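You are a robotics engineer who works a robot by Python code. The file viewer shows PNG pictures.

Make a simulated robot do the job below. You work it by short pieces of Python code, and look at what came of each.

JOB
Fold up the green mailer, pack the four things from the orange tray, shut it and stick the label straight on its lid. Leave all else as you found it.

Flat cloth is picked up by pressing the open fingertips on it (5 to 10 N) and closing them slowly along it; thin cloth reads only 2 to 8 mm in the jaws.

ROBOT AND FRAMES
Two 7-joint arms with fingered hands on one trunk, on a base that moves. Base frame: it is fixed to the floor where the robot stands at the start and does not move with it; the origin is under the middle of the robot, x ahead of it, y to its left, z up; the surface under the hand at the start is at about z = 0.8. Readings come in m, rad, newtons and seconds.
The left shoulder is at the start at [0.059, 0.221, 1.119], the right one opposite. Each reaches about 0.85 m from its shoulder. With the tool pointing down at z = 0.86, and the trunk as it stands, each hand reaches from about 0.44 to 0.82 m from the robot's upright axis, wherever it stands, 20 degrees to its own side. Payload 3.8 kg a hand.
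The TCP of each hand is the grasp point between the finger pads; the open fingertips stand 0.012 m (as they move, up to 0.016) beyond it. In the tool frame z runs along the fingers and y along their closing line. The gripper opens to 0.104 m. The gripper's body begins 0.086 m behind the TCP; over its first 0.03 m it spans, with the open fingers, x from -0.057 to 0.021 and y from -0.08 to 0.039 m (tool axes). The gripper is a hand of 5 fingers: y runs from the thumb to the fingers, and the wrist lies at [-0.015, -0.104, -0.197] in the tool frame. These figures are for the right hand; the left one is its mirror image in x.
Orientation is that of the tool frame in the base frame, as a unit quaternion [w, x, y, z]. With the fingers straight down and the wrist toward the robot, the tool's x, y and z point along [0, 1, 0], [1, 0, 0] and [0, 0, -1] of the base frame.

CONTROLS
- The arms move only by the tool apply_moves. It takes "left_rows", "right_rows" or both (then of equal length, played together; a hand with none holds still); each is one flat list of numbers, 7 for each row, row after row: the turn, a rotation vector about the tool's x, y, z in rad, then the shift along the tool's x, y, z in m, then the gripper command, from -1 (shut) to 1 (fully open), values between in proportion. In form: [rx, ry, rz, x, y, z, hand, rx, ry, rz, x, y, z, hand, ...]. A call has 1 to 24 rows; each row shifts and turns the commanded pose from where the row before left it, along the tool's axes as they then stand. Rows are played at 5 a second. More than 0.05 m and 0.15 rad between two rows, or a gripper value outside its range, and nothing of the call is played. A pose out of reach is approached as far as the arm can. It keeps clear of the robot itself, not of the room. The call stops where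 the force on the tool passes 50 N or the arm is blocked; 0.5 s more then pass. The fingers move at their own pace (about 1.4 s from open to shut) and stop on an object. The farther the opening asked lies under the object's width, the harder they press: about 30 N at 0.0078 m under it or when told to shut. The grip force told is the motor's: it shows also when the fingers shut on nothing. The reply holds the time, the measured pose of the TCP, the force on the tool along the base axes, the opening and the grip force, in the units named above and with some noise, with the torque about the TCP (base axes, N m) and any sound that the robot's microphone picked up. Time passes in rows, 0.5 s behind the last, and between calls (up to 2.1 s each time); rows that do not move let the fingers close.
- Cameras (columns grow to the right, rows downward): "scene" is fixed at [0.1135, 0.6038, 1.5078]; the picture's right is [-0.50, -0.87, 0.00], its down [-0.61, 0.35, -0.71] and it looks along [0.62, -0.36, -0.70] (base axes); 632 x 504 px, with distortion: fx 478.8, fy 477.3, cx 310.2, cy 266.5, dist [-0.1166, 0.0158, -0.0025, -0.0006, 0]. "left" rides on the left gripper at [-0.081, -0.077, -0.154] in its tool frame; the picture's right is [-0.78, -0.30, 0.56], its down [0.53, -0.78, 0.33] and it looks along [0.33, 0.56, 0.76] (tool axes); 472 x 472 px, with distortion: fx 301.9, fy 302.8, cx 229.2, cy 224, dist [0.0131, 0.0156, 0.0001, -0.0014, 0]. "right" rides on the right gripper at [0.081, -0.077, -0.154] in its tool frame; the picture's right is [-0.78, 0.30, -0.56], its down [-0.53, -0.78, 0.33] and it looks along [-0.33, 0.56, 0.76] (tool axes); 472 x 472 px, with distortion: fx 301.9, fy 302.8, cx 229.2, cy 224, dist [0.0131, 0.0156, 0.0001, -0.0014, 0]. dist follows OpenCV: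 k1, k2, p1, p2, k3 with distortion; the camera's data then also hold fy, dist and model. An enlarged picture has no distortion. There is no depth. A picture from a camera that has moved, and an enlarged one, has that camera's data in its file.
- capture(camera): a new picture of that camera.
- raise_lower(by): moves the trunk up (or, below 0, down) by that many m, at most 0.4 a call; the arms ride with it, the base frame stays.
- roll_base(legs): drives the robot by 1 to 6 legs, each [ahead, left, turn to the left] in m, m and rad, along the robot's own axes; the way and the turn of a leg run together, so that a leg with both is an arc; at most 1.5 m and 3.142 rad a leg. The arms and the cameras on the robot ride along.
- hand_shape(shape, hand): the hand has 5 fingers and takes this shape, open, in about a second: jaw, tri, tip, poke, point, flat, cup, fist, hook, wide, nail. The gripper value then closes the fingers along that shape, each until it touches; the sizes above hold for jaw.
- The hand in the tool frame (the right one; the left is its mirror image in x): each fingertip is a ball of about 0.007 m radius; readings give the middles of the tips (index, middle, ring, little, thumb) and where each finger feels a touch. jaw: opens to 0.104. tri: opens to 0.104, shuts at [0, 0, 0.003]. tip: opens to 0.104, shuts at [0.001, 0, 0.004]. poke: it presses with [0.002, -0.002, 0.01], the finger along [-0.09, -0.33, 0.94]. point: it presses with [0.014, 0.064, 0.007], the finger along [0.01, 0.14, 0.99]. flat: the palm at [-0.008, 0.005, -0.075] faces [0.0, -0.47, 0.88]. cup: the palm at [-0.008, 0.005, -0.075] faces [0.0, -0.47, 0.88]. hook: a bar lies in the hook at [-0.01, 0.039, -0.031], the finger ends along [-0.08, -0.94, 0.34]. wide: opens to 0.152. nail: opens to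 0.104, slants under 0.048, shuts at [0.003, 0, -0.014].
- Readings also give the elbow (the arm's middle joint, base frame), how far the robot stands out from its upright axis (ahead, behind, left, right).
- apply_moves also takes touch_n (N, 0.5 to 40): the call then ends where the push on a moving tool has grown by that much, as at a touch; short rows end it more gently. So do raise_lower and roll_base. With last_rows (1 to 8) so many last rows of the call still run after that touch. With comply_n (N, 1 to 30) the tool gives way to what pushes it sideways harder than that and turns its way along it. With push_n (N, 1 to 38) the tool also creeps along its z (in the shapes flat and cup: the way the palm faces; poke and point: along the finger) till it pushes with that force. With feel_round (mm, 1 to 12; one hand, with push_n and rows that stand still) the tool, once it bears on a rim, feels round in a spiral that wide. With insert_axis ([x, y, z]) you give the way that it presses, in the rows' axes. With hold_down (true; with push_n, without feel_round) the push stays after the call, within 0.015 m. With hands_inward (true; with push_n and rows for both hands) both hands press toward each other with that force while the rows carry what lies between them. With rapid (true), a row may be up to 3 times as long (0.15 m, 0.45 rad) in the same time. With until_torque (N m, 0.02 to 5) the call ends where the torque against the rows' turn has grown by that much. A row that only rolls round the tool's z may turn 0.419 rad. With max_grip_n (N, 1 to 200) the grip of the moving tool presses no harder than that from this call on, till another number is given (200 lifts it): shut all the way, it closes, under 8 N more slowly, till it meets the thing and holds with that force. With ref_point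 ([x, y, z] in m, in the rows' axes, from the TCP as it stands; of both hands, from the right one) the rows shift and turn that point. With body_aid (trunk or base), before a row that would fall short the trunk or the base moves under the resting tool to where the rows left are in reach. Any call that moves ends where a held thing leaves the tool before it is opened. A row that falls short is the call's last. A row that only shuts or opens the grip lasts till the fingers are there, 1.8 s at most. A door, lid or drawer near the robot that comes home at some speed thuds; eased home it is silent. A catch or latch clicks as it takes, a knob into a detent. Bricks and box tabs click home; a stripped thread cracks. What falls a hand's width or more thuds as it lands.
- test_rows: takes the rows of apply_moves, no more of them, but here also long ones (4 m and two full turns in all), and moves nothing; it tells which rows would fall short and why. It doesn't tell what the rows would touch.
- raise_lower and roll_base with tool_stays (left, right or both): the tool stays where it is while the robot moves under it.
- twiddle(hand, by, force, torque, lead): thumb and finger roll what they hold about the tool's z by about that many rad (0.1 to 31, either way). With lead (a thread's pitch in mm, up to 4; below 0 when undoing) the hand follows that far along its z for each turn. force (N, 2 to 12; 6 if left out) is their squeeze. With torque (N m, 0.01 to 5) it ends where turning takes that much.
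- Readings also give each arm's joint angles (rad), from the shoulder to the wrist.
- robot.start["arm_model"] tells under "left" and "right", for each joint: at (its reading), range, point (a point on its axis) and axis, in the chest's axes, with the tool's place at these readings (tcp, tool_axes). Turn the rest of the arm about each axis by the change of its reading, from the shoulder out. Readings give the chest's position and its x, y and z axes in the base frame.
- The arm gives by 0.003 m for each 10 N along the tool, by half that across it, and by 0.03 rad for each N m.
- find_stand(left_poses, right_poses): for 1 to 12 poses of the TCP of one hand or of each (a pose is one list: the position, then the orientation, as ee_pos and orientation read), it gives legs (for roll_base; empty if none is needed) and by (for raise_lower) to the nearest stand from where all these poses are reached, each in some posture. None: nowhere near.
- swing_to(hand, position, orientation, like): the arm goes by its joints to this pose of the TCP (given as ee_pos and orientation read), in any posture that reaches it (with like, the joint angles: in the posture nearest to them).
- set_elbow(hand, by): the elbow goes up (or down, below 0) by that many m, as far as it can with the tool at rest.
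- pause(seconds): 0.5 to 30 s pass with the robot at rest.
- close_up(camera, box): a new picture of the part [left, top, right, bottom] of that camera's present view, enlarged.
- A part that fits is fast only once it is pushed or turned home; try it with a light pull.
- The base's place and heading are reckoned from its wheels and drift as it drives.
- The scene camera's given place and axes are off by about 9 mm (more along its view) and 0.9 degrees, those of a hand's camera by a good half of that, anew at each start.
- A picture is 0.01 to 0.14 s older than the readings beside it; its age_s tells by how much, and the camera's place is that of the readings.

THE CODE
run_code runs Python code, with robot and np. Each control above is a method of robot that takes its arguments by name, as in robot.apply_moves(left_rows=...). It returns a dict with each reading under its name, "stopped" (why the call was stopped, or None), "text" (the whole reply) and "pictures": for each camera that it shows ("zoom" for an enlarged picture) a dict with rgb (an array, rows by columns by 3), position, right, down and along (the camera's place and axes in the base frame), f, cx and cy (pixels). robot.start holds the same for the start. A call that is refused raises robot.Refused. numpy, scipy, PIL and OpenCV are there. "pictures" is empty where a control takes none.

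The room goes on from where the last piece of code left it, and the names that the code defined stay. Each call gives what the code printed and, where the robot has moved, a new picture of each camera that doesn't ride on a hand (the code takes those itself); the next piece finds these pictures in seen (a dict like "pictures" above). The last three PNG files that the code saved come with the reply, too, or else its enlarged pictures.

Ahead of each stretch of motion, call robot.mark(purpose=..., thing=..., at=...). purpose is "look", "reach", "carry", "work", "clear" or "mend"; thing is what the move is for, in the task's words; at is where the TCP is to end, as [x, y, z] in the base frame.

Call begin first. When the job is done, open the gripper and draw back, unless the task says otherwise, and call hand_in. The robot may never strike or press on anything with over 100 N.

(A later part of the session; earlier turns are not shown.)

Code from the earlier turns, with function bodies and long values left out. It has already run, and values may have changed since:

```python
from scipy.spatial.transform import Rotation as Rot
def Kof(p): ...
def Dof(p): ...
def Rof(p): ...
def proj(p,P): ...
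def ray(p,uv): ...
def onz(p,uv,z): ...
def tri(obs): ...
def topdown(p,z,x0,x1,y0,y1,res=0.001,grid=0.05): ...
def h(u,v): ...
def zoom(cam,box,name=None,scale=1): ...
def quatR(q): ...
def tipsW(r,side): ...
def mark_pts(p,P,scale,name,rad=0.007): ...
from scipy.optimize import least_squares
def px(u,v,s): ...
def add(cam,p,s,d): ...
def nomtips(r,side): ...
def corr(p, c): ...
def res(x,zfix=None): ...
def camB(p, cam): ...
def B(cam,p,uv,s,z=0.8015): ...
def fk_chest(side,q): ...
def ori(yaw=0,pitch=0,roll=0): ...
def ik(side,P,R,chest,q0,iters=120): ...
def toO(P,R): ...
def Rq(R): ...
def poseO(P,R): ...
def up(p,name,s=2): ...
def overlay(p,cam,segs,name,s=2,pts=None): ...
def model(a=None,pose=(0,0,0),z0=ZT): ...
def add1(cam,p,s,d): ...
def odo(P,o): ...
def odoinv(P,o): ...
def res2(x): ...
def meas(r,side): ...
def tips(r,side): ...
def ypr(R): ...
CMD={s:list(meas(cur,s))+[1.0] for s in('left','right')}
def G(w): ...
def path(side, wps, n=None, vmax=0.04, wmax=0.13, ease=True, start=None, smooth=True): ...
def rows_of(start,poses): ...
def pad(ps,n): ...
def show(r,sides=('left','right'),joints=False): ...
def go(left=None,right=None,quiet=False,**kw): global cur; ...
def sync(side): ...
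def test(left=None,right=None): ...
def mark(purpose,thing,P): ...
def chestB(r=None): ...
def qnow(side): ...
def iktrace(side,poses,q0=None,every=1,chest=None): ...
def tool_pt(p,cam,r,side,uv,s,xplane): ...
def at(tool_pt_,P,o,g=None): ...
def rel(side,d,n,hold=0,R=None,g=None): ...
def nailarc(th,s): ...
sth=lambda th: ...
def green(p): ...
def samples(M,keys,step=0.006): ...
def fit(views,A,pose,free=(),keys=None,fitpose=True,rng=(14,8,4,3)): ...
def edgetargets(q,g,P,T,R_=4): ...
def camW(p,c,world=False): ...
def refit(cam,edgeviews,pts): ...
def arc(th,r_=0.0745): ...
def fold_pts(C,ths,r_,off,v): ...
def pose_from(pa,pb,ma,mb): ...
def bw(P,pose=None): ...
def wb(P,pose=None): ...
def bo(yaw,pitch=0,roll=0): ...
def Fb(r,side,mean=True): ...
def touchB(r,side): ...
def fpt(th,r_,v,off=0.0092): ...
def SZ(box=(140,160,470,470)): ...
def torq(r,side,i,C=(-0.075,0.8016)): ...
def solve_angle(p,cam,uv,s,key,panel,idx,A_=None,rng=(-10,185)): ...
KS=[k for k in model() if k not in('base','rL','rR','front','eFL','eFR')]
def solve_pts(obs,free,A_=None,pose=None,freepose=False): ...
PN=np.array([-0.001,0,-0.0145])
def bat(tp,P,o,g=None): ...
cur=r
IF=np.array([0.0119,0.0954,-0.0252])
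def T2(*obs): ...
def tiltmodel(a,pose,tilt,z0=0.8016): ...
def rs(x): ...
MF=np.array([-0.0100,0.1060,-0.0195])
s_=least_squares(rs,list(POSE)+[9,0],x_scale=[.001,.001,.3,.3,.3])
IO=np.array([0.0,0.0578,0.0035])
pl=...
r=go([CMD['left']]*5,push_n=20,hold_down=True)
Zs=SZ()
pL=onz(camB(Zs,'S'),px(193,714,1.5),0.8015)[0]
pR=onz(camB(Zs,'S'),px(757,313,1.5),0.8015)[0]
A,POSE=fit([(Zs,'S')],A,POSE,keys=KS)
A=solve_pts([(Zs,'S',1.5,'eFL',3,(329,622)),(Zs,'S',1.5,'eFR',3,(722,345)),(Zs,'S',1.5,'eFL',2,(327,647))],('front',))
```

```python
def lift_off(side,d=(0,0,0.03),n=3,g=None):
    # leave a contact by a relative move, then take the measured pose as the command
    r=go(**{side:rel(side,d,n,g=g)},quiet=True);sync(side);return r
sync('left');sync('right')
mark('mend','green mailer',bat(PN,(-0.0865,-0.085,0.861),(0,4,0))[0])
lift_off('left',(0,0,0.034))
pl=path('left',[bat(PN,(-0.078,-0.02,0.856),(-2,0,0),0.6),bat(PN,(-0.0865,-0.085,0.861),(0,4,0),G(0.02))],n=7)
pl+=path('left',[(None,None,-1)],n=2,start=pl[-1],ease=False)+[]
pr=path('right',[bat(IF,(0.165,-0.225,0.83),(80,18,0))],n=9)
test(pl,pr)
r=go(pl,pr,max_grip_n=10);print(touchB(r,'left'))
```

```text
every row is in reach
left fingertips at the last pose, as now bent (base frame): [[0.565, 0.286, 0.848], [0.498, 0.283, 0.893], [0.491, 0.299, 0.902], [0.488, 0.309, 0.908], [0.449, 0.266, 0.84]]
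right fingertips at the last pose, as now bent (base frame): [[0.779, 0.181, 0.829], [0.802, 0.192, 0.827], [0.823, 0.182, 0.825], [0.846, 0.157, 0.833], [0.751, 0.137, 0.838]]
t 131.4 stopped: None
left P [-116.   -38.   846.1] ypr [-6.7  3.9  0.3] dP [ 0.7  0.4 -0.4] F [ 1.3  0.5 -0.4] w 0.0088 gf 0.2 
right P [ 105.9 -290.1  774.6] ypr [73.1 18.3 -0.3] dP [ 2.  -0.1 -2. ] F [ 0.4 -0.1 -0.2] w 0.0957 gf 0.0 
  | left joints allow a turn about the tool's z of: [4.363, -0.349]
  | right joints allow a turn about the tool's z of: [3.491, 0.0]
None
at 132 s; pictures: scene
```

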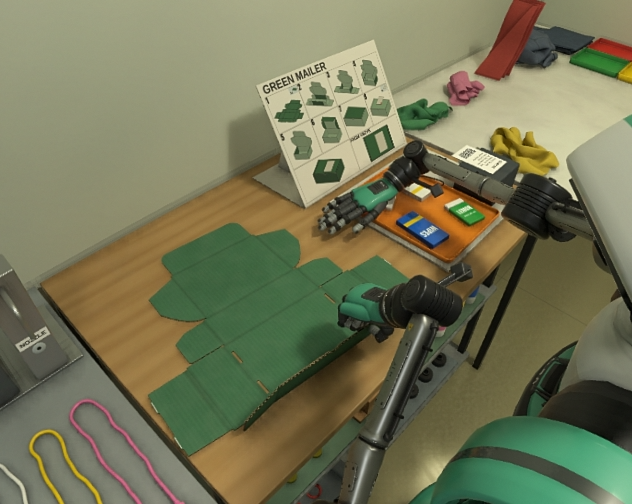

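```python
r=go([CMD['left']],max_grip_n=10);print(touchB(r,'left'))
assert r['left_finger_force']>5
sync('left')
axp=np.array([0.843,-0.538,0]);Apiv=np.array([0.0686,0.2713,0.8016])
Pb=wb(CMD['left'][0]+CMD['left'][1]@PN);Rb=CMD['left'][1].copy();sh=np.array([-0.036,-0.027,0])
def tiltpose(deg,shift):
    Rt=Rot.from_rotvec(-np.radians(deg)*axp);Rw=Rot.from_rotvec(-np.radians(deg)*Rot.from_euler('z',POSE[2],degrees=True).apply(axp)).as_matrix()
    return at(PN,bw(Rt.apply(Pb-Apiv)+Apiv+shift),Rw@Rb)
pl=path('left',[tiltpose(7,sh*0.5),tiltpose(13.6,sh)],n=9);test(pl);mark('mend','green mailer',pl[-1][0])
r=go(pl);print(touchB(r,'left'))
Zs=SZ();up(Zs,'a.png',1.5)
Rx=robot.capture(camera='right')['pictures']['right'];up(Rx,'b.png')
```

```text
t 132.2 stopped: None
left P [-115.8  -37.9  846. ] ypr [-6.6  3.9  0.3] dP [ 0.8  0.5 -0.5] F [-0.5  0.1  0.2] w 0.0016 gf 9.7 
  | left_mean force: [0.15, 0.02, -0.31]
  | left_touch: [[0.0011, -0.0024, -0.0088], [0.0088, -0.0036, -0.0293], -, -, [-0.0028, -0.0062, -0.0169]]
  | right_mean force: [0.24, 0.17, -0.14]
  | left joints allow a turn about the tool's z of: [4.363, -0.349]
[[-87.7, -82.4, 854.6], [-90.3, -74.8, 875.0], None, None, [-92.1, -86.3, 862.4]]
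every row is in reach
left fingertips at the last pose, as now bent (base frame): [[0.489, 0.263, 0.95], [0.479, 0.281, 0.982], [0.473, 0.298, 0.988], [0.471, 0.309, 0.992], [0.473, 0.261, 0.952]]
t 134.5 stopped: None
left P [-141.3  -42.9  935. ] ypr [ -6.   -3.7 -11.2] dP [0.  1.3 0.5] F [ 0.  -0.2  0.1] w 0.0 gf 9.8 
  | left_touch: [[-0.003, -0.0027, -0.0101], -, -, -, [-0.0054, -0.004, -0.0121]]
  | left joints allow a turn about the tool's z of: [4.363, -1.571]
[[-111.6, -92.3, 945.6], None, None, None, [-112.7, -94.2, 948.1]]
at 135 s; pictures: scene, a.png, b.png
```

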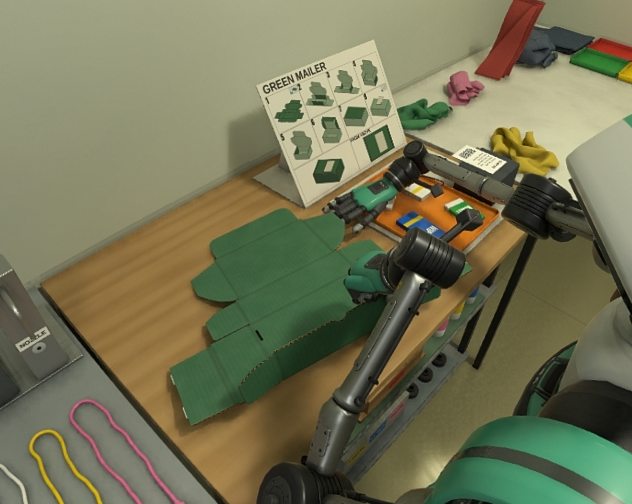

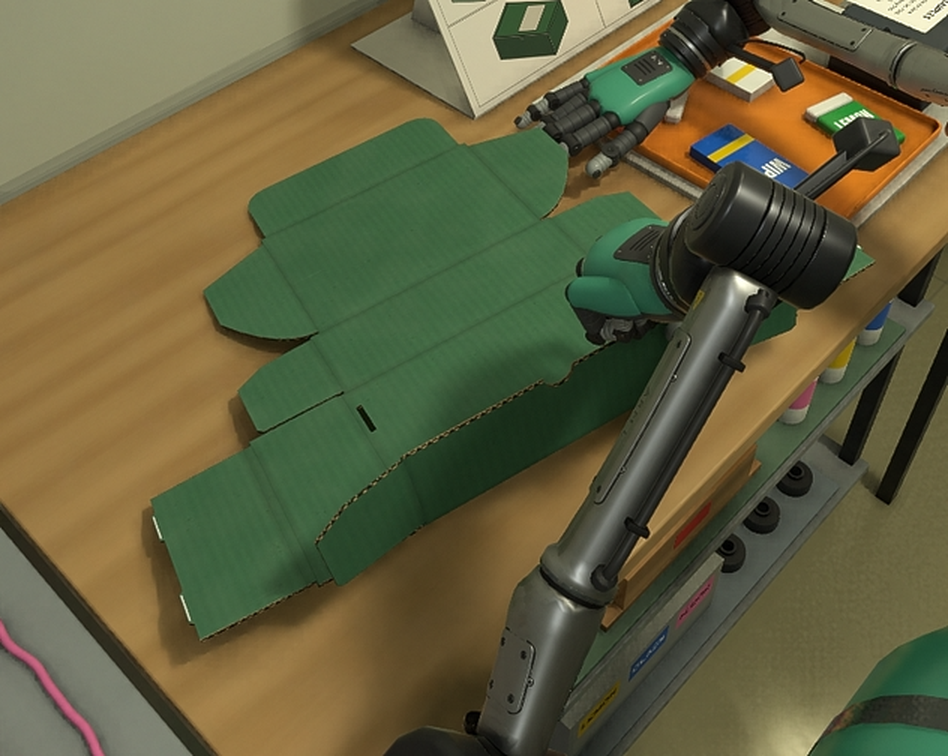

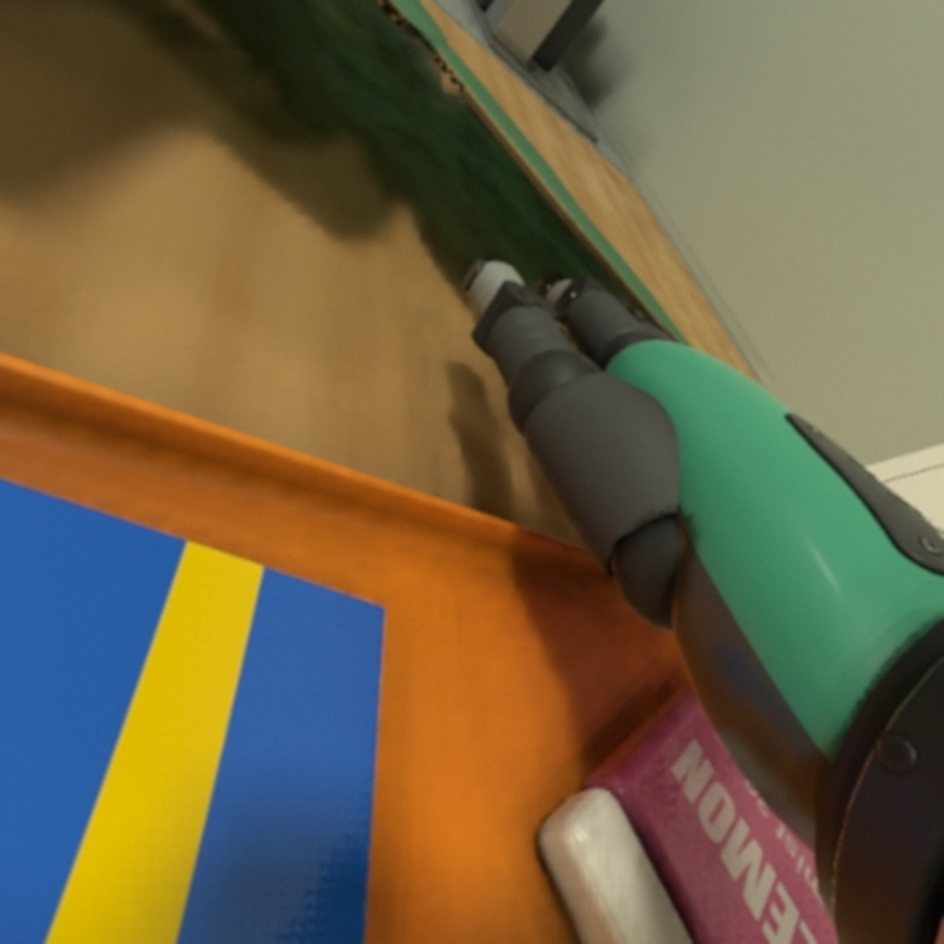

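```python
def model6(a,x):
    M=model(a,(0,0,0),0);Rm=Rot.from_euler('ZYX',x[3:6],degrees=True)
    return {k:Rm.apply(P)+x[:3] for k,P in M.items()}
pin=meas(cur,'left')[0]+meas(cur,'left')[1]@PN
obs=[(Zs,'S',1.5,'iL',1,(201,638)),(Zs,'S',1.5,'iL',10,(151,498)),(Zs,'S',1.5,'wL',5,(204,294)),(Zs,'S',1.5,'wR',5,(542,127)),(Zs,'S',1.5,'iR',1,(874,261)),(Zs,'S',1.5,'eBR',3,(627,193)),(Zs,'S',1.5,'base',2,(343,394)),(Zs,'S',1.5,'lid',1,(466,143)),(Zs,'S',1.5,'eBL',3,(238,390)),(Zs,'S',1.5,'front',2,(405,455)),(Zs,'S',1.5,'front',3,(424,524))]
def rs6(x):
    M=model6(dict(front=x[6],back=x[7],sL=x[8],sR=x[9]),x)
    return np.r_[np.concatenate([proj(camB(p,c),M[k][i])[0]-px(*uv,s) for p,c,s,k,i,uv in obs]),(M['tuck'][:,2].min()-0.8016)/0.001,x[7]/3,x[8]/3,x[9]/3]
s_=least_squares(rs6,[-0.05,0.01,0.86,-8,7,-10,80,0,0,0],x_scale=[.001]*3+[.3]*7);x6=s_.x;print(np.round(x6,3),np.round(s_.fun,1))
M6=model6(dict(front=x6[6],back=x6[7],sL=x6[8],sR=x6[9],eFL=-10,eFR=-10),x6)
print('wing',np.round(M6['wR'],3),'ear',np.round(M6['eBR'],3),'LI',np.round(M6['iL'][[1,10]],3),'pin',pin,np.round(tips(cur,'right'),3))
overlay(Rx,'R',M6.values(),'b.png')
```

```text
[-5.8000e-02  6.0000e-03  8.6500e-01 -1.8609e+01  1.0870e+01 -8.0900e+00
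  8.3951e+01  3.3940e+00  9.3400e-01  3.6500e-01] [-0.1 -0.  -0.1  0.2 -0.1 -2.4 -1.6  1.5  1.2  0.   1.2 -0.7 -0.8  0.6
 -0.9  0.1  0.3  0.1 -1.6  1.   2.  -0.9 -0.6  1.1  0.3  0.1]
wing [[ 0.054 -0.142  0.856]
 [ 0.053 -0.153  0.857]
 [ 0.058 -0.172  0.858]
 [ 0.072 -0.197  0.858]
 [ 0.093 -0.222  0.856]
 [ 0.142 -0.238  0.85 ]
 [ 0.184 -0.184  0.838]
 [ 0.054 -0.142  0.856]] ear [[-0.019 -0.126  0.866]
 [-0.038 -0.188  0.875]
 [-0.035 -0.193  0.875]
 [ 0.013 -0.208  0.869]
 [ 0.031 -0.189  0.864]
 [ 0.048 -0.148  0.857]
 [-0.019 -0.126  0.866]] LI [[-0.042  0.284  0.843]
 [ 0.085  0.241  0.817]] pin [-0.14023323 -0.04114132  0.94938766] [[ 0.118 -0.208  0.828]
 [ 0.143 -0.203  0.826]
 [ 0.161 -0.218  0.823]
 [ 0.176 -0.249  0.832]
 [ 0.079 -0.241  0.837]]
at 135 s; pictures: b.png
```

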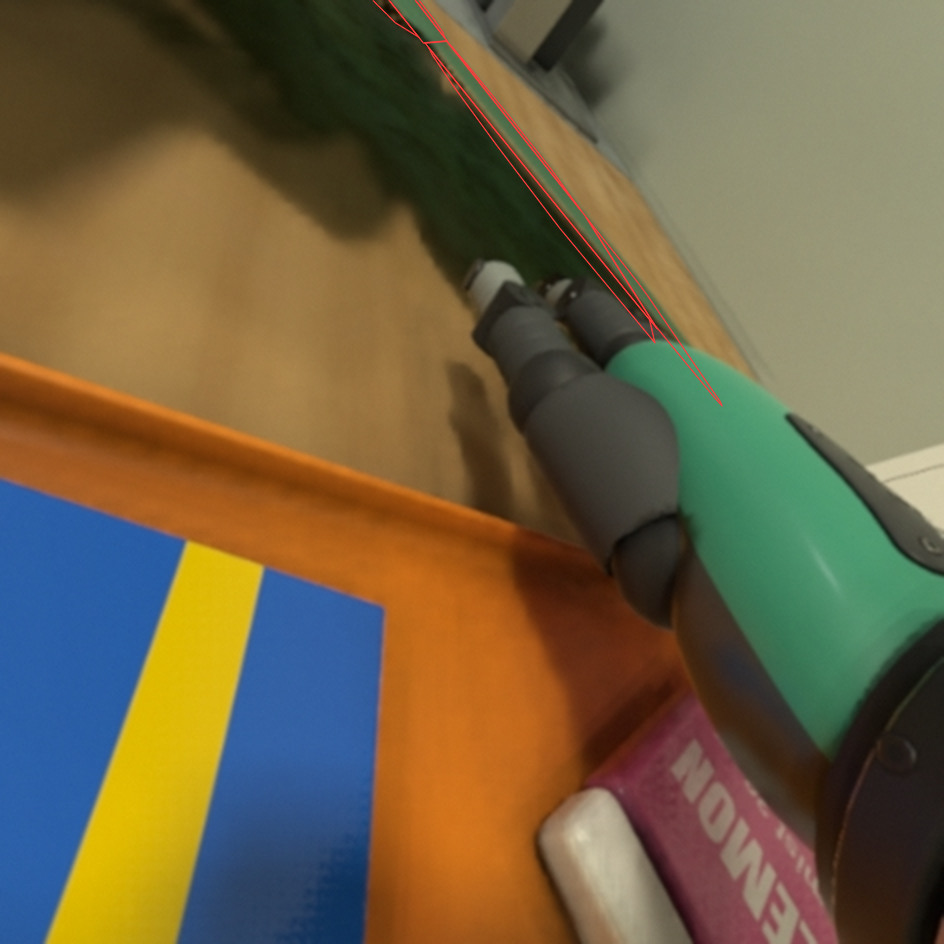

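```python
sync('left');sync('right')
pr=path('right',[at(IF,(0.091,-0.182,0.823),(72,15,0))],n=5)
pl=path('left',[at(PN,pin+np.array([0,0,0.018]),(-12,-5,-11))],n=4)
pl=pad(pl,5);pl+=path('left',[at(PN,(-0.151,-0.034,0.91),(-16,-5,-5)),at(PN,(-0.157,-0.030,0.8615),(-18.6,-5,0))],n=10,start=pl[-1])
test(pl,pr);mark('mend','green mailer back wall',pr[-1][0])
r=go(pl,pr);print(touchB(r,'right'))
Zs=SZ();up(Zs,'a.png',1.5)
Rx=robot.capture(camera='right')['pictures']['right'];up(Rx,'b.png')
```

```text
every row is in reach
left fingertips at the last pose, as now bent (base frame): [[0.468, 0.264, 0.86], [0.466, 0.281, 0.905], [0.465, 0.297, 0.913], [0.465, 0.309, 0.918], [0.456, 0.271, 0.863]]
right fingertips at the last pose, as now bent (base frame): [[0.745, 0.198, 0.824], [0.768, 0.208, 0.822], [0.789, 0.197, 0.819], [0.812, 0.173, 0.829], [0.716, 0.155, 0.835]]
t 138.0 stopped: None
left P [-157.2  -29.3  847.4] ypr [-18.5  -4.8  -0.3] dP [ 0.6 -0.7  0.3] F [-0.3  0.7  1. ] w 0.0 gf 10.4 
right P [  75.7 -267.6  774.6] ypr [72.2 15.2  0. ] dP [-0.2 -0.4  0.6] F [-0.9 -0.5 -1.2] w 0.0957 gf 0.0 
  | left_touch: [[0.0002, -0.0015, -0.0092], -, -, -, [-0.0022, -0.006, -0.015]]
  | right_touch: [[0.0128, 0.0793, -0.0534], -, -, -, -]
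  | left joints allow a turn about the tool's z of: [4.189, -0.349]
  | right joints allow a turn about the tool's z of: [3.665, -0.349]
[[131.5, -225.9, 846.9], None, None, None, None]
at 138 s; pictures: scene, a.png, b.png
```

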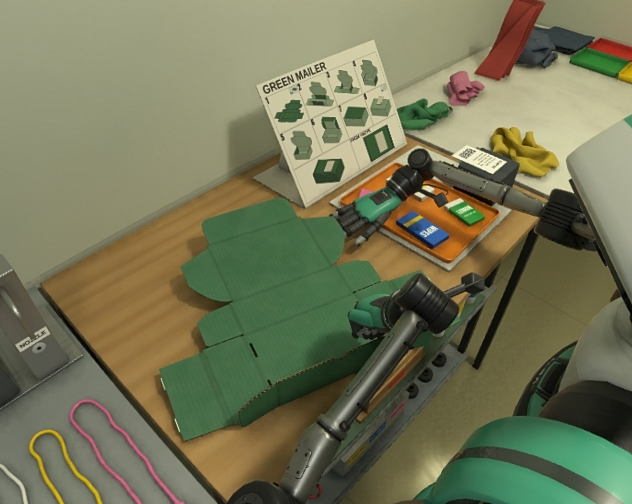

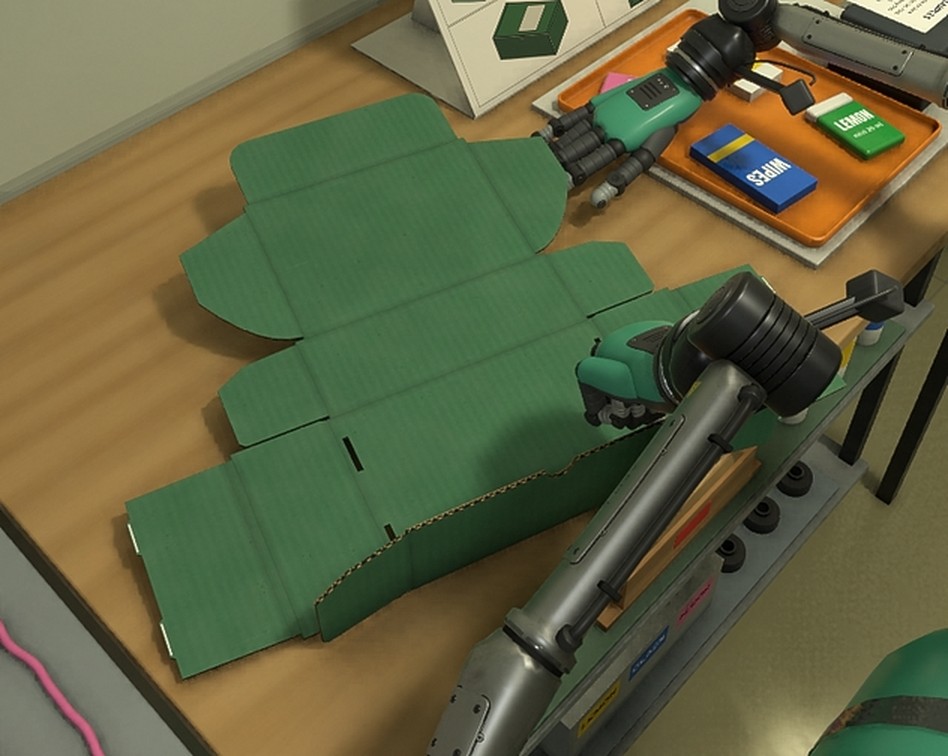

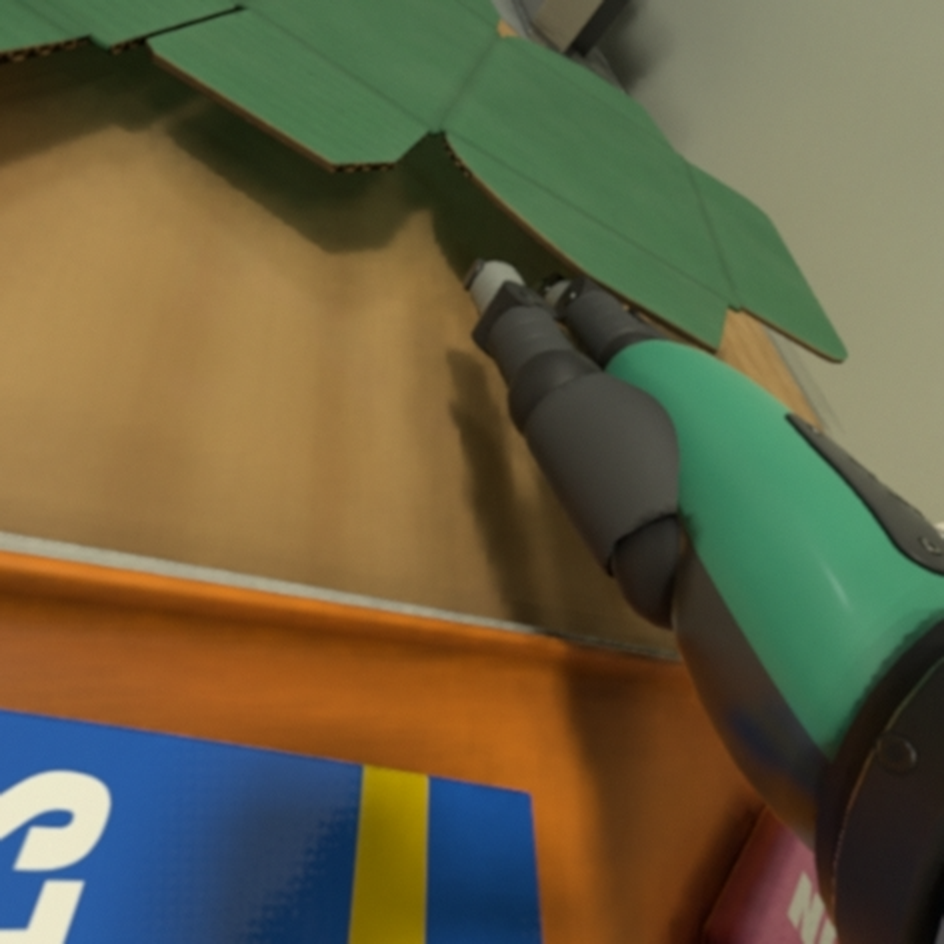

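```python
sync('right');CP=np.array([0.0128,0.0793,-0.0534]);c_=CMD['right'][0]+CMD['right'][1]@CP
pr=path('right',[at(CP,c_+np.array([-0.006,0.004,0.033]),(72,31,0))],n=6);test(None,pr);mark('work','green mailer back wall',pr[-1][0])
r=go(None,pr);print(touchB(r,'right'))
Zs=SZ();up(Zs,'a.png',1.5)
Rx=robot.capture(camera='right')['pictures']['right'];up(Rx,'b.png')
```

```text
every row is in reach
right fingertips at the last pose, as now bent (base frame): [[0.739, 0.205, 0.863], [0.762, 0.216, 0.864], [0.783, 0.206, 0.86], [0.805, 0.18, 0.863], [0.71, 0.161, 0.864]]
t 139.5 stopped: None
right P [  76.  -242.7  793.4] ypr [72.2 30.5  0.2] dP [-0.3 -0.2  0.1] F [ 0.3 -1.2 -0.7] w 0.0 gf 0.0 
  | left_touch: [[-0.0087, -0.0021, -0.0075], -, -, -, [-0.0043, -0.0057, -0.0151]]
  | right_touch: [[0.0133, 0.0792, -0.0501], -, -, -, -]
  | right joints allow a turn about the tool's z of: [0.873, -0.349]
[[124.9, -220.4, 876.8], None, None, None, None]
at 140 s; pictures: scene, a.png, b.png
```

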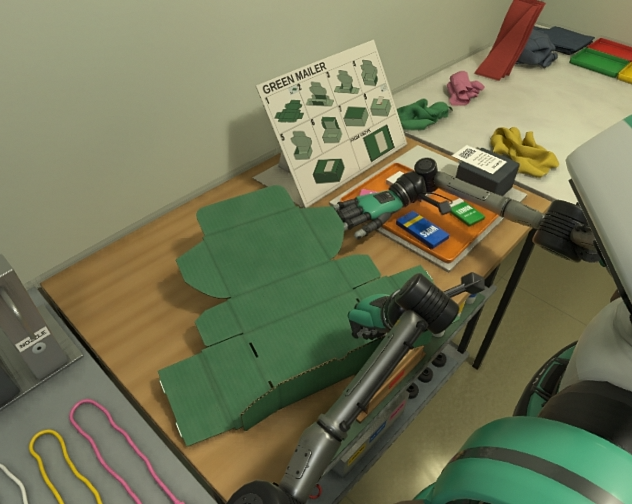

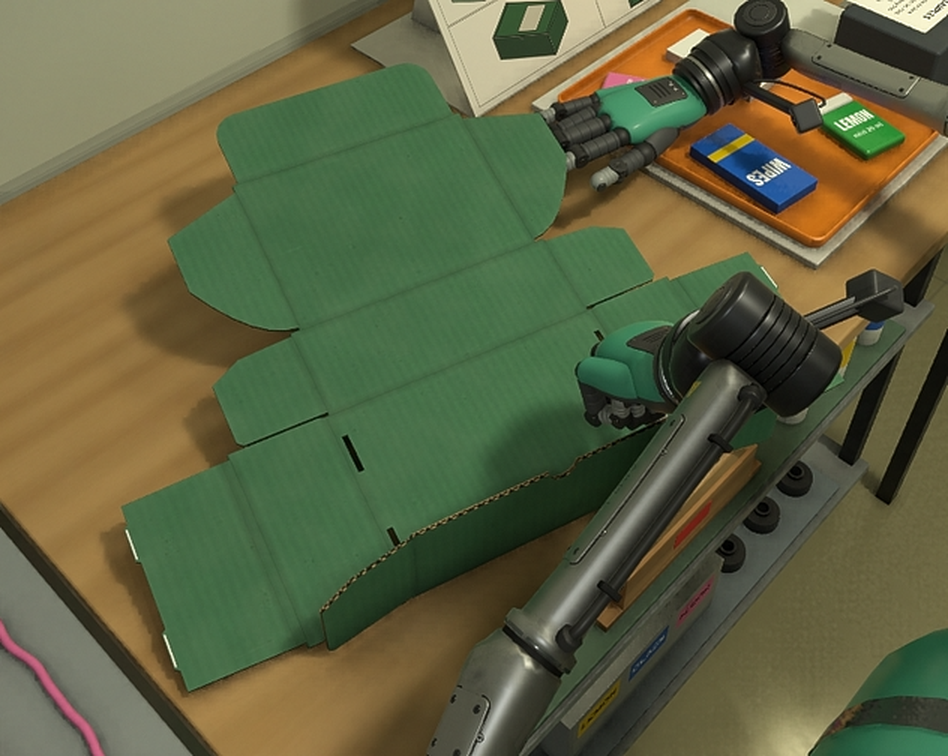

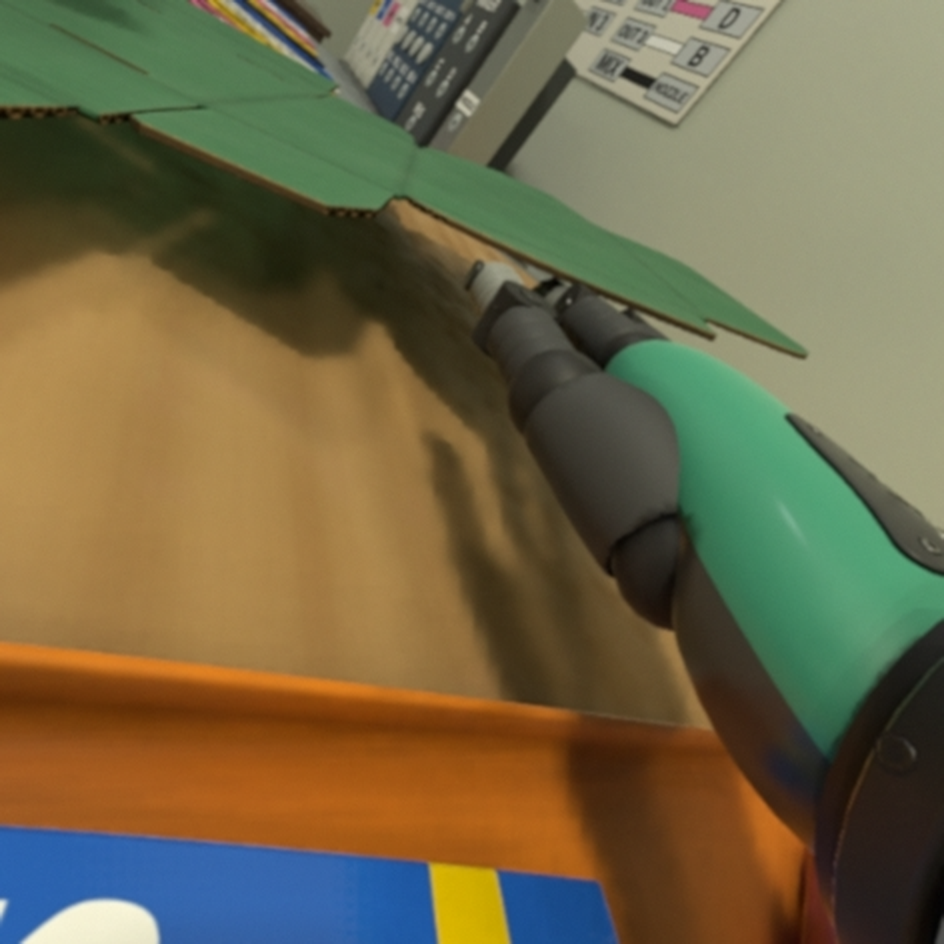

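```python
print(cur['right_fingertips'],cur['right_joint angles'])
obs=[(Zs,'S',1.5,'iL',1,(190,690)),(Zs,'S',1.5,'iL',10,(122,507)),(Zs,'S',1.5,'iR',10,(747,253)),(Zs,'S',1.5,'wL',5,(168,240)),(Zs,'S',1.5,'wR',5,(537,114)),(Zs,'S',1.5,'lid',1,(461,118)),(Zs,'S',1.5,'base',2,(327,414)),(Zs,'S',1.5,'eBR',3,(623,229)),(Rx,'R',2,'eBR',3,(328,208)),(Rx,'R',2,'sR',2,(104,117))]
s_=least_squares(rs,[-0.056,0.027,-18.6,14,0],x_scale=[.001,.001,.3,.3,.3]);print(np.round(s_.x,4),np.round(s_.fun,1))
POSE=tuple(s_.x[:3]);print(np.round([wb(t) for t in tips(cur,'right')],3),wb(tips(cur,'left')[[0,4]]),touchB(cur,'right'))
sync('left')
pl=[[CMD['left'][0]+np.array([0,0,0.001]),CMD['left'][1],-0.4],[CMD['left'][0]+np.array([0.002,0,0.002]),CMD['left'][1],0.1]]
pl+=path('left',[bat(PN,(-0.066,-0.065,0.866),(0,-6,0),0.7),bat(IO,(0.002,-0.035,0.855),(0,-7,0),1.0),bat(IO,(-0.004,-0.025,0.811),(0,-7,0),1.0)],n=10,start=pl[-1]);test(pl)
```

```text
[[0.0112, 0.0956, -0.0236], [-0.0094, 0.1072, -0.0204], [-0.032, 0.0958, -0.0197], [-0.0556, 0.0752, -0.0358], [0.0397, 0.0571, -0.0476]] [0.918, 0.682, -0.578, 0.916, 2.056, -1.286, -1.557]
[ -0.0631   0.0249 -17.9911  13.3471   1.2752] [-1.   0.8 -0.3 -0.5  0.2 -2.6  0.   0.6 -0.3  2.  -2.5 -3.  -1.6  0.2
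 -0.1 -2.   1.3  1.3 -3.3 -0.1]
[[ 0.204 -0.141  0.862]
 [ 0.224 -0.13   0.865]
 [ 0.247 -0.139  0.859]
 [ 0.271 -0.165  0.862]
 [ 0.175 -0.187  0.864]] [[-0.06826258 -0.08593624  0.86109028]
 [-0.0830177  -0.08442474  0.86332004]] [[201.9, -168.8, 876.8], None, None, None, None]
every row is in reach
left fingertips at the last pose, as now bent (base frame): [[0.482, 0.321, 0.834], [0.482, 0.336, 0.879], [0.481, 0.352, 0.887], [0.481, 0.364, 0.892], [0.468, 0.323, 0.837]]
at 140 s; pictures: scene
```

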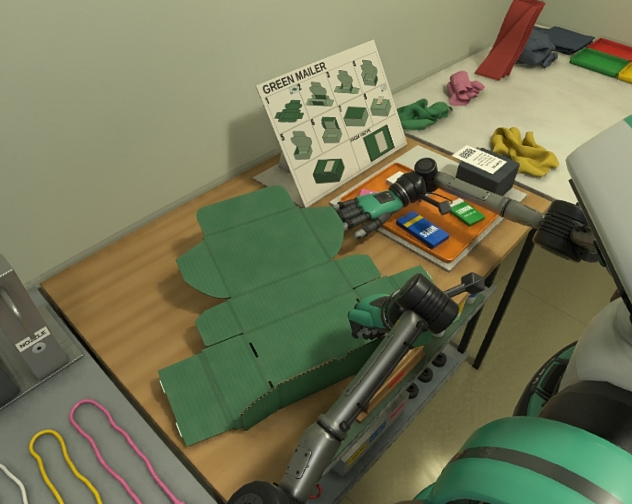

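```python
mark('work','green mailer (hold down)',pl[-1][0])
r=go(pl,max_grip_n=200);print(touchB(r,'left'),touchB(r,'right'),Fb(r,'right'))
r=go([CMD['left']]*5,push_n=22,hold_down=True);print(touchB(r,'left'),touchB(r,'right'),Fb(r,'right'))
Zs=SZ();up(Zs,'a.png',1.5)
Rx=robot.capture(camera='right')['pictures']['right'];up(Rx,'b.png')
```

```text
t 142.4 stopped: None
left P [-129.4   19.6  824.5] ypr [-18.2  -6.    0.1] dP [-0.6 -0.3  3. ] F [-2.6  0.8  7.3] w 0.0985 gf 0.1 
  | left_touch: [[-0.0025, 0.0639, 0.0074], -, -, -, -]
  | right_touch: [[0.0109, 0.0975, -0.0269], [-0.0071, 0.0969, -0.0392], -, -, -]
  | left joints allow a turn about the tool's z of: [4.014, -1.92]
[[1.4, -28.2, 810.5], None, None, None, None] [[204.1, -139.6, 864.8], [222.1, -146.3, 875.1], None, None, None] [ 1.41 -0.37 -0.6 ]
t 144.0 stopped: None
left P [-129.3   19.2  812.8] ypr [-17.9  -4.5   0.1] dP [-0.5 -0.8 -8.7] F [-2.   2.6 17. ] w 0.1039 gf 0.0 
  | left_mean force: [-1.83, 0.73, 12.61]
  | left_still pressing with: 22
  | left_touch: [[0.0, 0.0614, 0.0064], -, -, -, -]
  | right_mean force: [0.59, -0.61, -2.11]
  | right_touch: [-, [-0.0087, 0.11, -0.0129], -, -, -]
  | left joints allow a turn about the tool's z of: [4.014, -1.745]
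[[-0.5, -25.8, 801.6], None, None, None, None] [None, [223.4, -122.2, 860.4], None, None, None] [ 0.6  -0.6  -2.11]
at 144 s; pictures: scene, a.png, b.png
```

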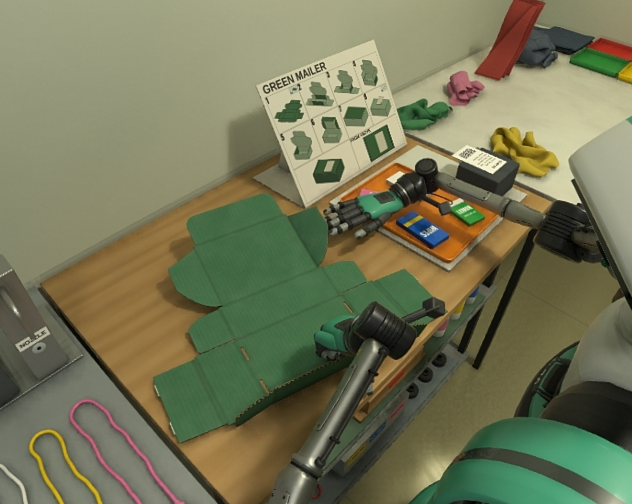

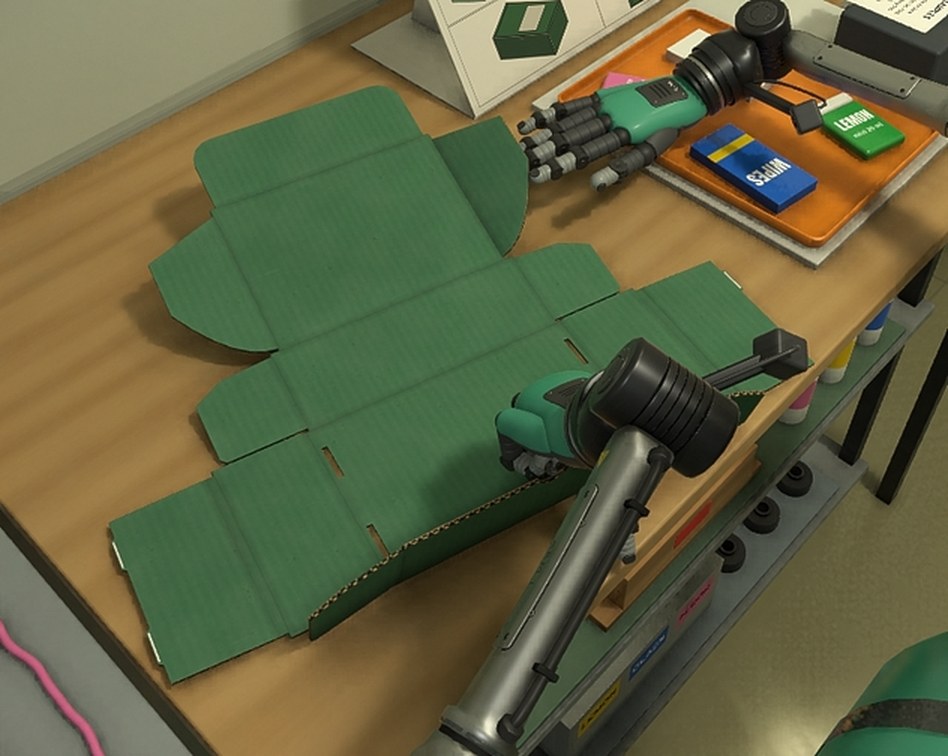

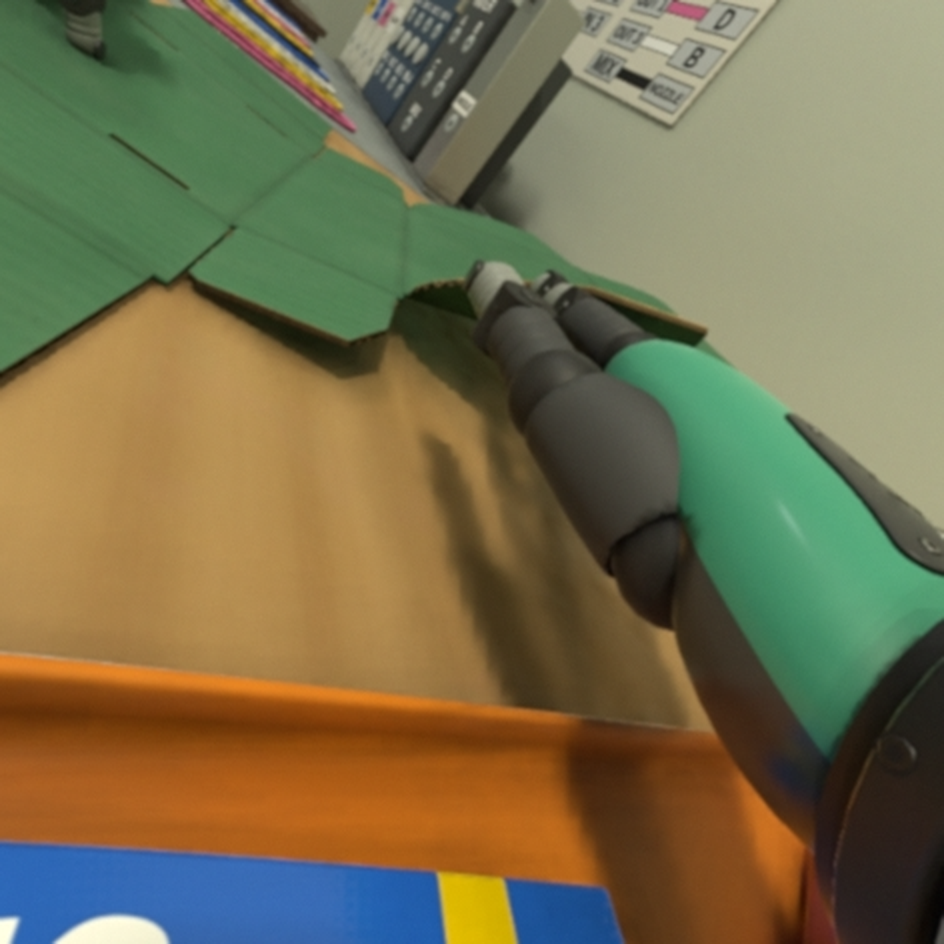

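```python
A=solve_pts([(Zs,'S',1.5,'iL',1,(170,683)),(Zs,'S',1.5,'iL',10,(109,522)),(Zs,'S',1.5,'iR',10,(710,262)),(Zs,'S',1.5,'base',2,(307,431)),(Zs,'S',1.5,'wL',5,(149,265)),(Zs,'S',1.5,'wR',5,(499,116)),(Zs,'S',1.5,'lid',1,(424,134)),(Zs,'S',1.5,'lid',2,(210,211)),(Zs,'S',1.5,'eBR',3,(588,243)),(Rx,'R',2,'wR',5,(707,330)),(Rx,'R',2,'eBR',3,(350,341))],('back','lid','wR'),freepose=True)
def solve_all(obs,free):
    global A,POSE
    def rs(x):
        a=dict(A);a.update(zip(free,x));M=model(a,tuple(x[len(free):]),0.8012)
        return np.concatenate([proj(camB(p,c),M[k][i])[0]-px(*uv,s) for p,c,s,k,i,uv in obs])
    s_=least_squares(rs,[A.get(k,0) for k in free]+list(POSE),x_scale=[1]*len(free)+[.001,.001,.3])
    A=dict(A);A.update(zip(free,s_.x));POSE=tuple(s_.x[len(free):]);print(dict(zip(free,np.round(s_.x,1).tolist())),np.round(POSE,4),'res',np.round(s_.fun,1))
solve_all([(Zs,'S',1.5,'iL',1,(170,683)),(Zs,'S',1.5,'iL',10,(109,522)),(Zs,'S',1.5,'iR',10,(710,262)),(Zs,'S',1.5,'base',2,(307,431))],())
print(np.round(model(A,(0,0,0),0.8012)['wR'],3));print(np.round([wb(t) for t in tips(cur,'right')],3),touchB(cur,'right'),touchB(cur,'left'))
```

```text
{'back': 14.6, 'lid': 1.4, 'wR': 42.5} [ -0.0432   0.0309 -16.5394] res [-0.6  1.8 -0.3  1.9 -0.2 -0.1 -2.1  0.7 -0.3 -0.3 -2.  -2.5  2.8 -0.3
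  0.  -0.8  0.9 -0.1  2.   1.4 -2.   1.2]
{} [ -0.0429   0.0295 -16.7097] res [-0.   0.1  0.6  0.3  0.7 -0.4 -1.3 -0.3]
[[ 0.149 -0.105  0.821]
 [ 0.15  -0.114  0.829]
 [ 0.157 -0.126  0.842]
 [ 0.173 -0.14   0.861]
 [ 0.197 -0.153  0.88 ]
 [ 0.246 -0.153  0.894]
 [ 0.282 -0.105  0.859]
 [ 0.149 -0.105  0.821]]
[[ 0.183 -0.154  0.866]
 [ 0.205 -0.145  0.858]
 [ 0.226 -0.155  0.86 ]
 [ 0.249 -0.18   0.862]
 [ 0.153 -0.2    0.864]] [None, [202.7, -137.4, 860.4], None, None, None] [[-19.1, -36.0, 801.6], None, None, None, None]
at 144 s; pictures: none, as the robot has not moved
```

```python
sync('right')
def bpt(th,r_,v,off=0.009):
    t=np.radians(th);return np.array([0.075+r_*np.cos(t)+off*np.sin(t),v,0.8012+r_*np.sin(t)-off*np.cos(t)])
wp=[bat(MF,(0.211,-0.127,0.849),(88,24,-8)),bat(MF,(0.220,-0.104,0.851),(88,22,-14)),bat(MF,(0.218,-0.085,0.875),(88,24,-22)),bat(IF,bpt(40,0.150,-0.092),(88,25,-22)),bat(IF,bpt(50,0.160,-0.092),(88,25,-18))]
pr=path('right',wp,vmax=0.014);test(None,pr);print(len(pr))
```

```text
every row is in reach
right fingertips at the last pose, as now bent (base frame): [[0.741, 0.27, 0.922], [0.764, 0.279, 0.922], [0.784, 0.269, 0.929], [0.804, 0.243, 0.941], [0.712, 0.225, 0.913]]
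12
at 144 s; pictures: scene
```

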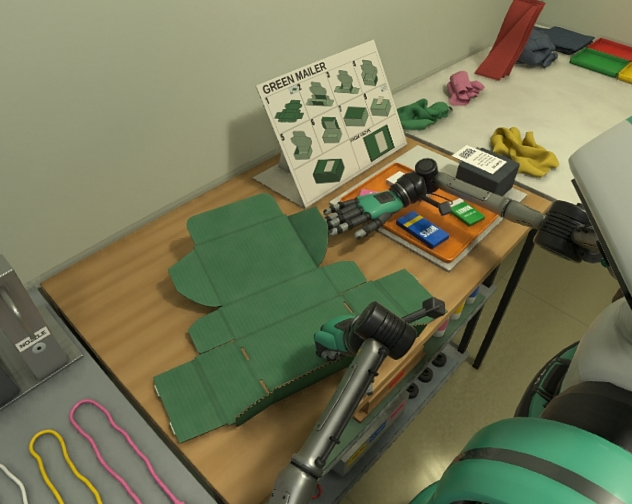

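```python
mark('work','green mailer back wall',pr[-1][0])
r=go(None,pr+[pr[-1]]*2);print(touchB(r,'left'),touchB(r,'right'),Fb(r,'right'))
Zs=zoom('scene',[130,110,480,470]);up(Zs,'a.png',1.5)
Rx=robot.capture(camera='right')['pictures']['right'];up(Rx,'b.png')
```

```text
t 147.9 stopped: None
right P [ 110.5 -195.1  862. ] ypr [ 71.2  25.5 -18.2] dP [-1.9 -1.7  0.4] F [0.3 1.1 0.2] w 0.0 gf 0.0 
  | left_mean force: [-5.59, 2.51, 21.72]
  | left_still pressing with: 22
  | left_touch: [[0.0002, 0.0617, 0.0058], -, -, -, -]
  | right_mean force: [0.09, 0.08, 0.09]
  | right joints allow a turn about the tool's z of: [0.698, -1.92]
[[-19.2, -35.4, 802.7], None, None, None, None] None [0.09 0.08 0.09]
at 148 s; pictures: scene, a.png, b.png
```

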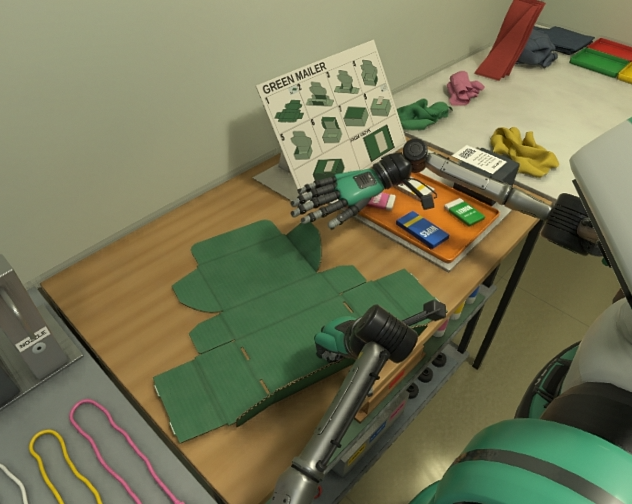

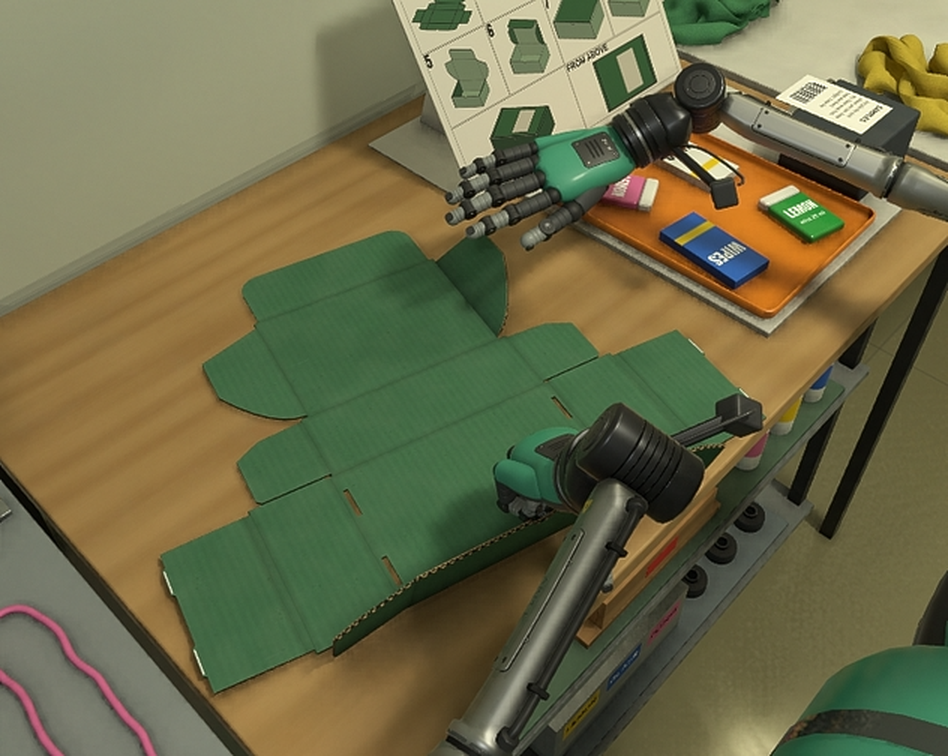

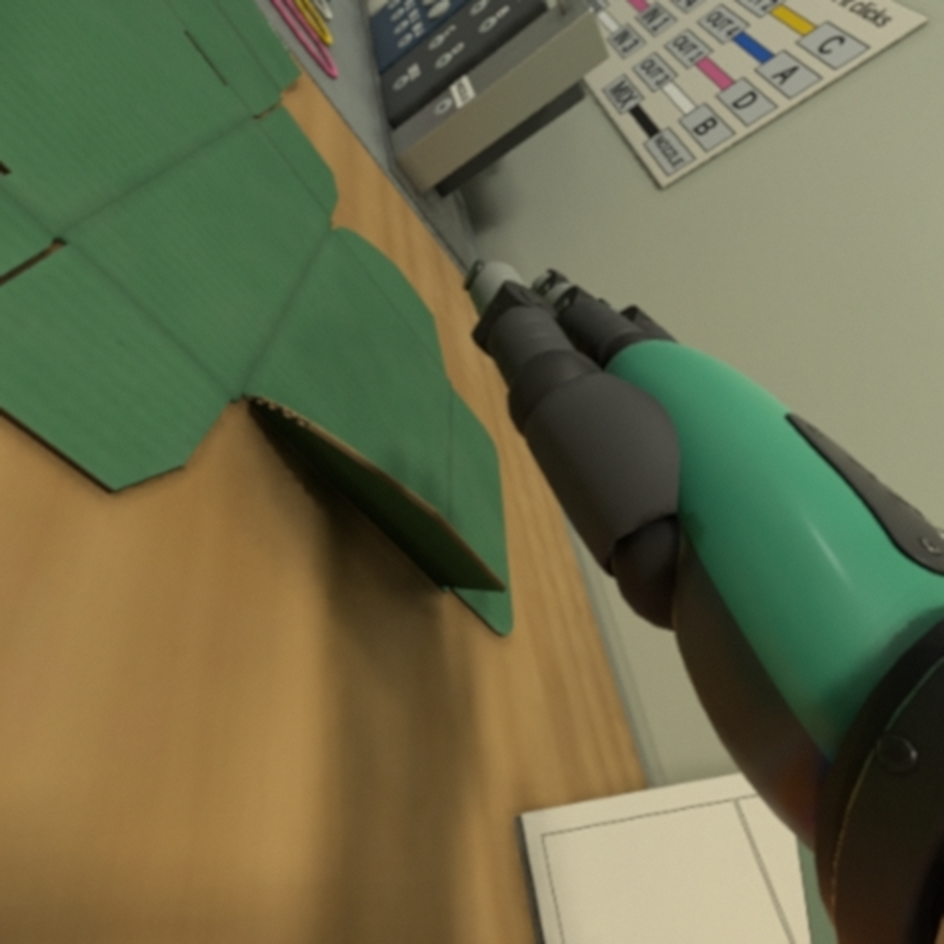

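```python
A.update(back=0,lid=0,wR=55)
solve_all([(Zs,'S',1.5,'iL',1,(214,692)),(Zs,'S',1.5,'iL',10,(161,553)),(Zs,'S',1.5,'iR',10,(677,330)),(Zs,'S',1.5,'base',2,(331,475)),(Zs,'S',1.5,'wL',5,(203,366)),(Zs,'S',1.5,'lid',1,(428,259)),(Zs,'S',1.5,'eBR',3,(573,323)),(Rx,'R',2,'wR',5,(503,589)),(Rx,'R',2,'wR',4,(435,512)),(Rx,'R',2,'eBR',3,(112,490)),(Zs,'S',1.5,'eFL',3,(334,640))],('back','wR','front'))
overlay(Zs,'S',model(A,POSE).values(),'a.png',1.5)
sync('right')
def lidframe(th,P):   # point given in the flat blank's frame, turned about the back crease
    c=np.array([0.075,0,0.8012]);return Rot.from_euler('y',-th,degrees=True).apply(np.array(P)-c)+c
w=np.radians(A['wR']);PJ=np.array([0,0,0.003])
def wingpt(d,U=0.232): return np.array([U,-0.1054-d*np.cos(w),0.8012+d*np.sin(w)])
pt=90-A['wR']
pr=path('right',[bat(PJ,wingpt(0.095),(90,pt-6,0),G(0.05)),bat(PJ,wingpt(0.040),(90,pt-6,0),G(0.036))])
pf=path('right',[bat(PJ,lidframe(th,wingpt(0.040)),(90,pt-6,-th*0.66),-1) for th in range(10,101,10)],start=pr[-1],n=14)
test(None,pr+pf)
```

```text
{'back': -0.5, 'wR': 51.5, 'front': 76.3} [ -0.0434   0.0309 -16.4288] res [-0.9  2.5 -0.6  3.  -0.5  0.4 -2.1  1.7  0.1  0.1  3.4  0.4 -1.3  0.4
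  2.6  1.5  0.8  0.5 -1.4  2.4 -1.6  0.7]
every row is in reach
right fingertips at the last pose, as now bent (base frame): [[0.499, 0.301, 0.971], [0.51, 0.311, 0.992], [0.52, 0.302, 1.011], [0.53, 0.277, 1.031], [0.492, 0.255, 0.944]]
at 148 s; pictures: scene, a.png
```

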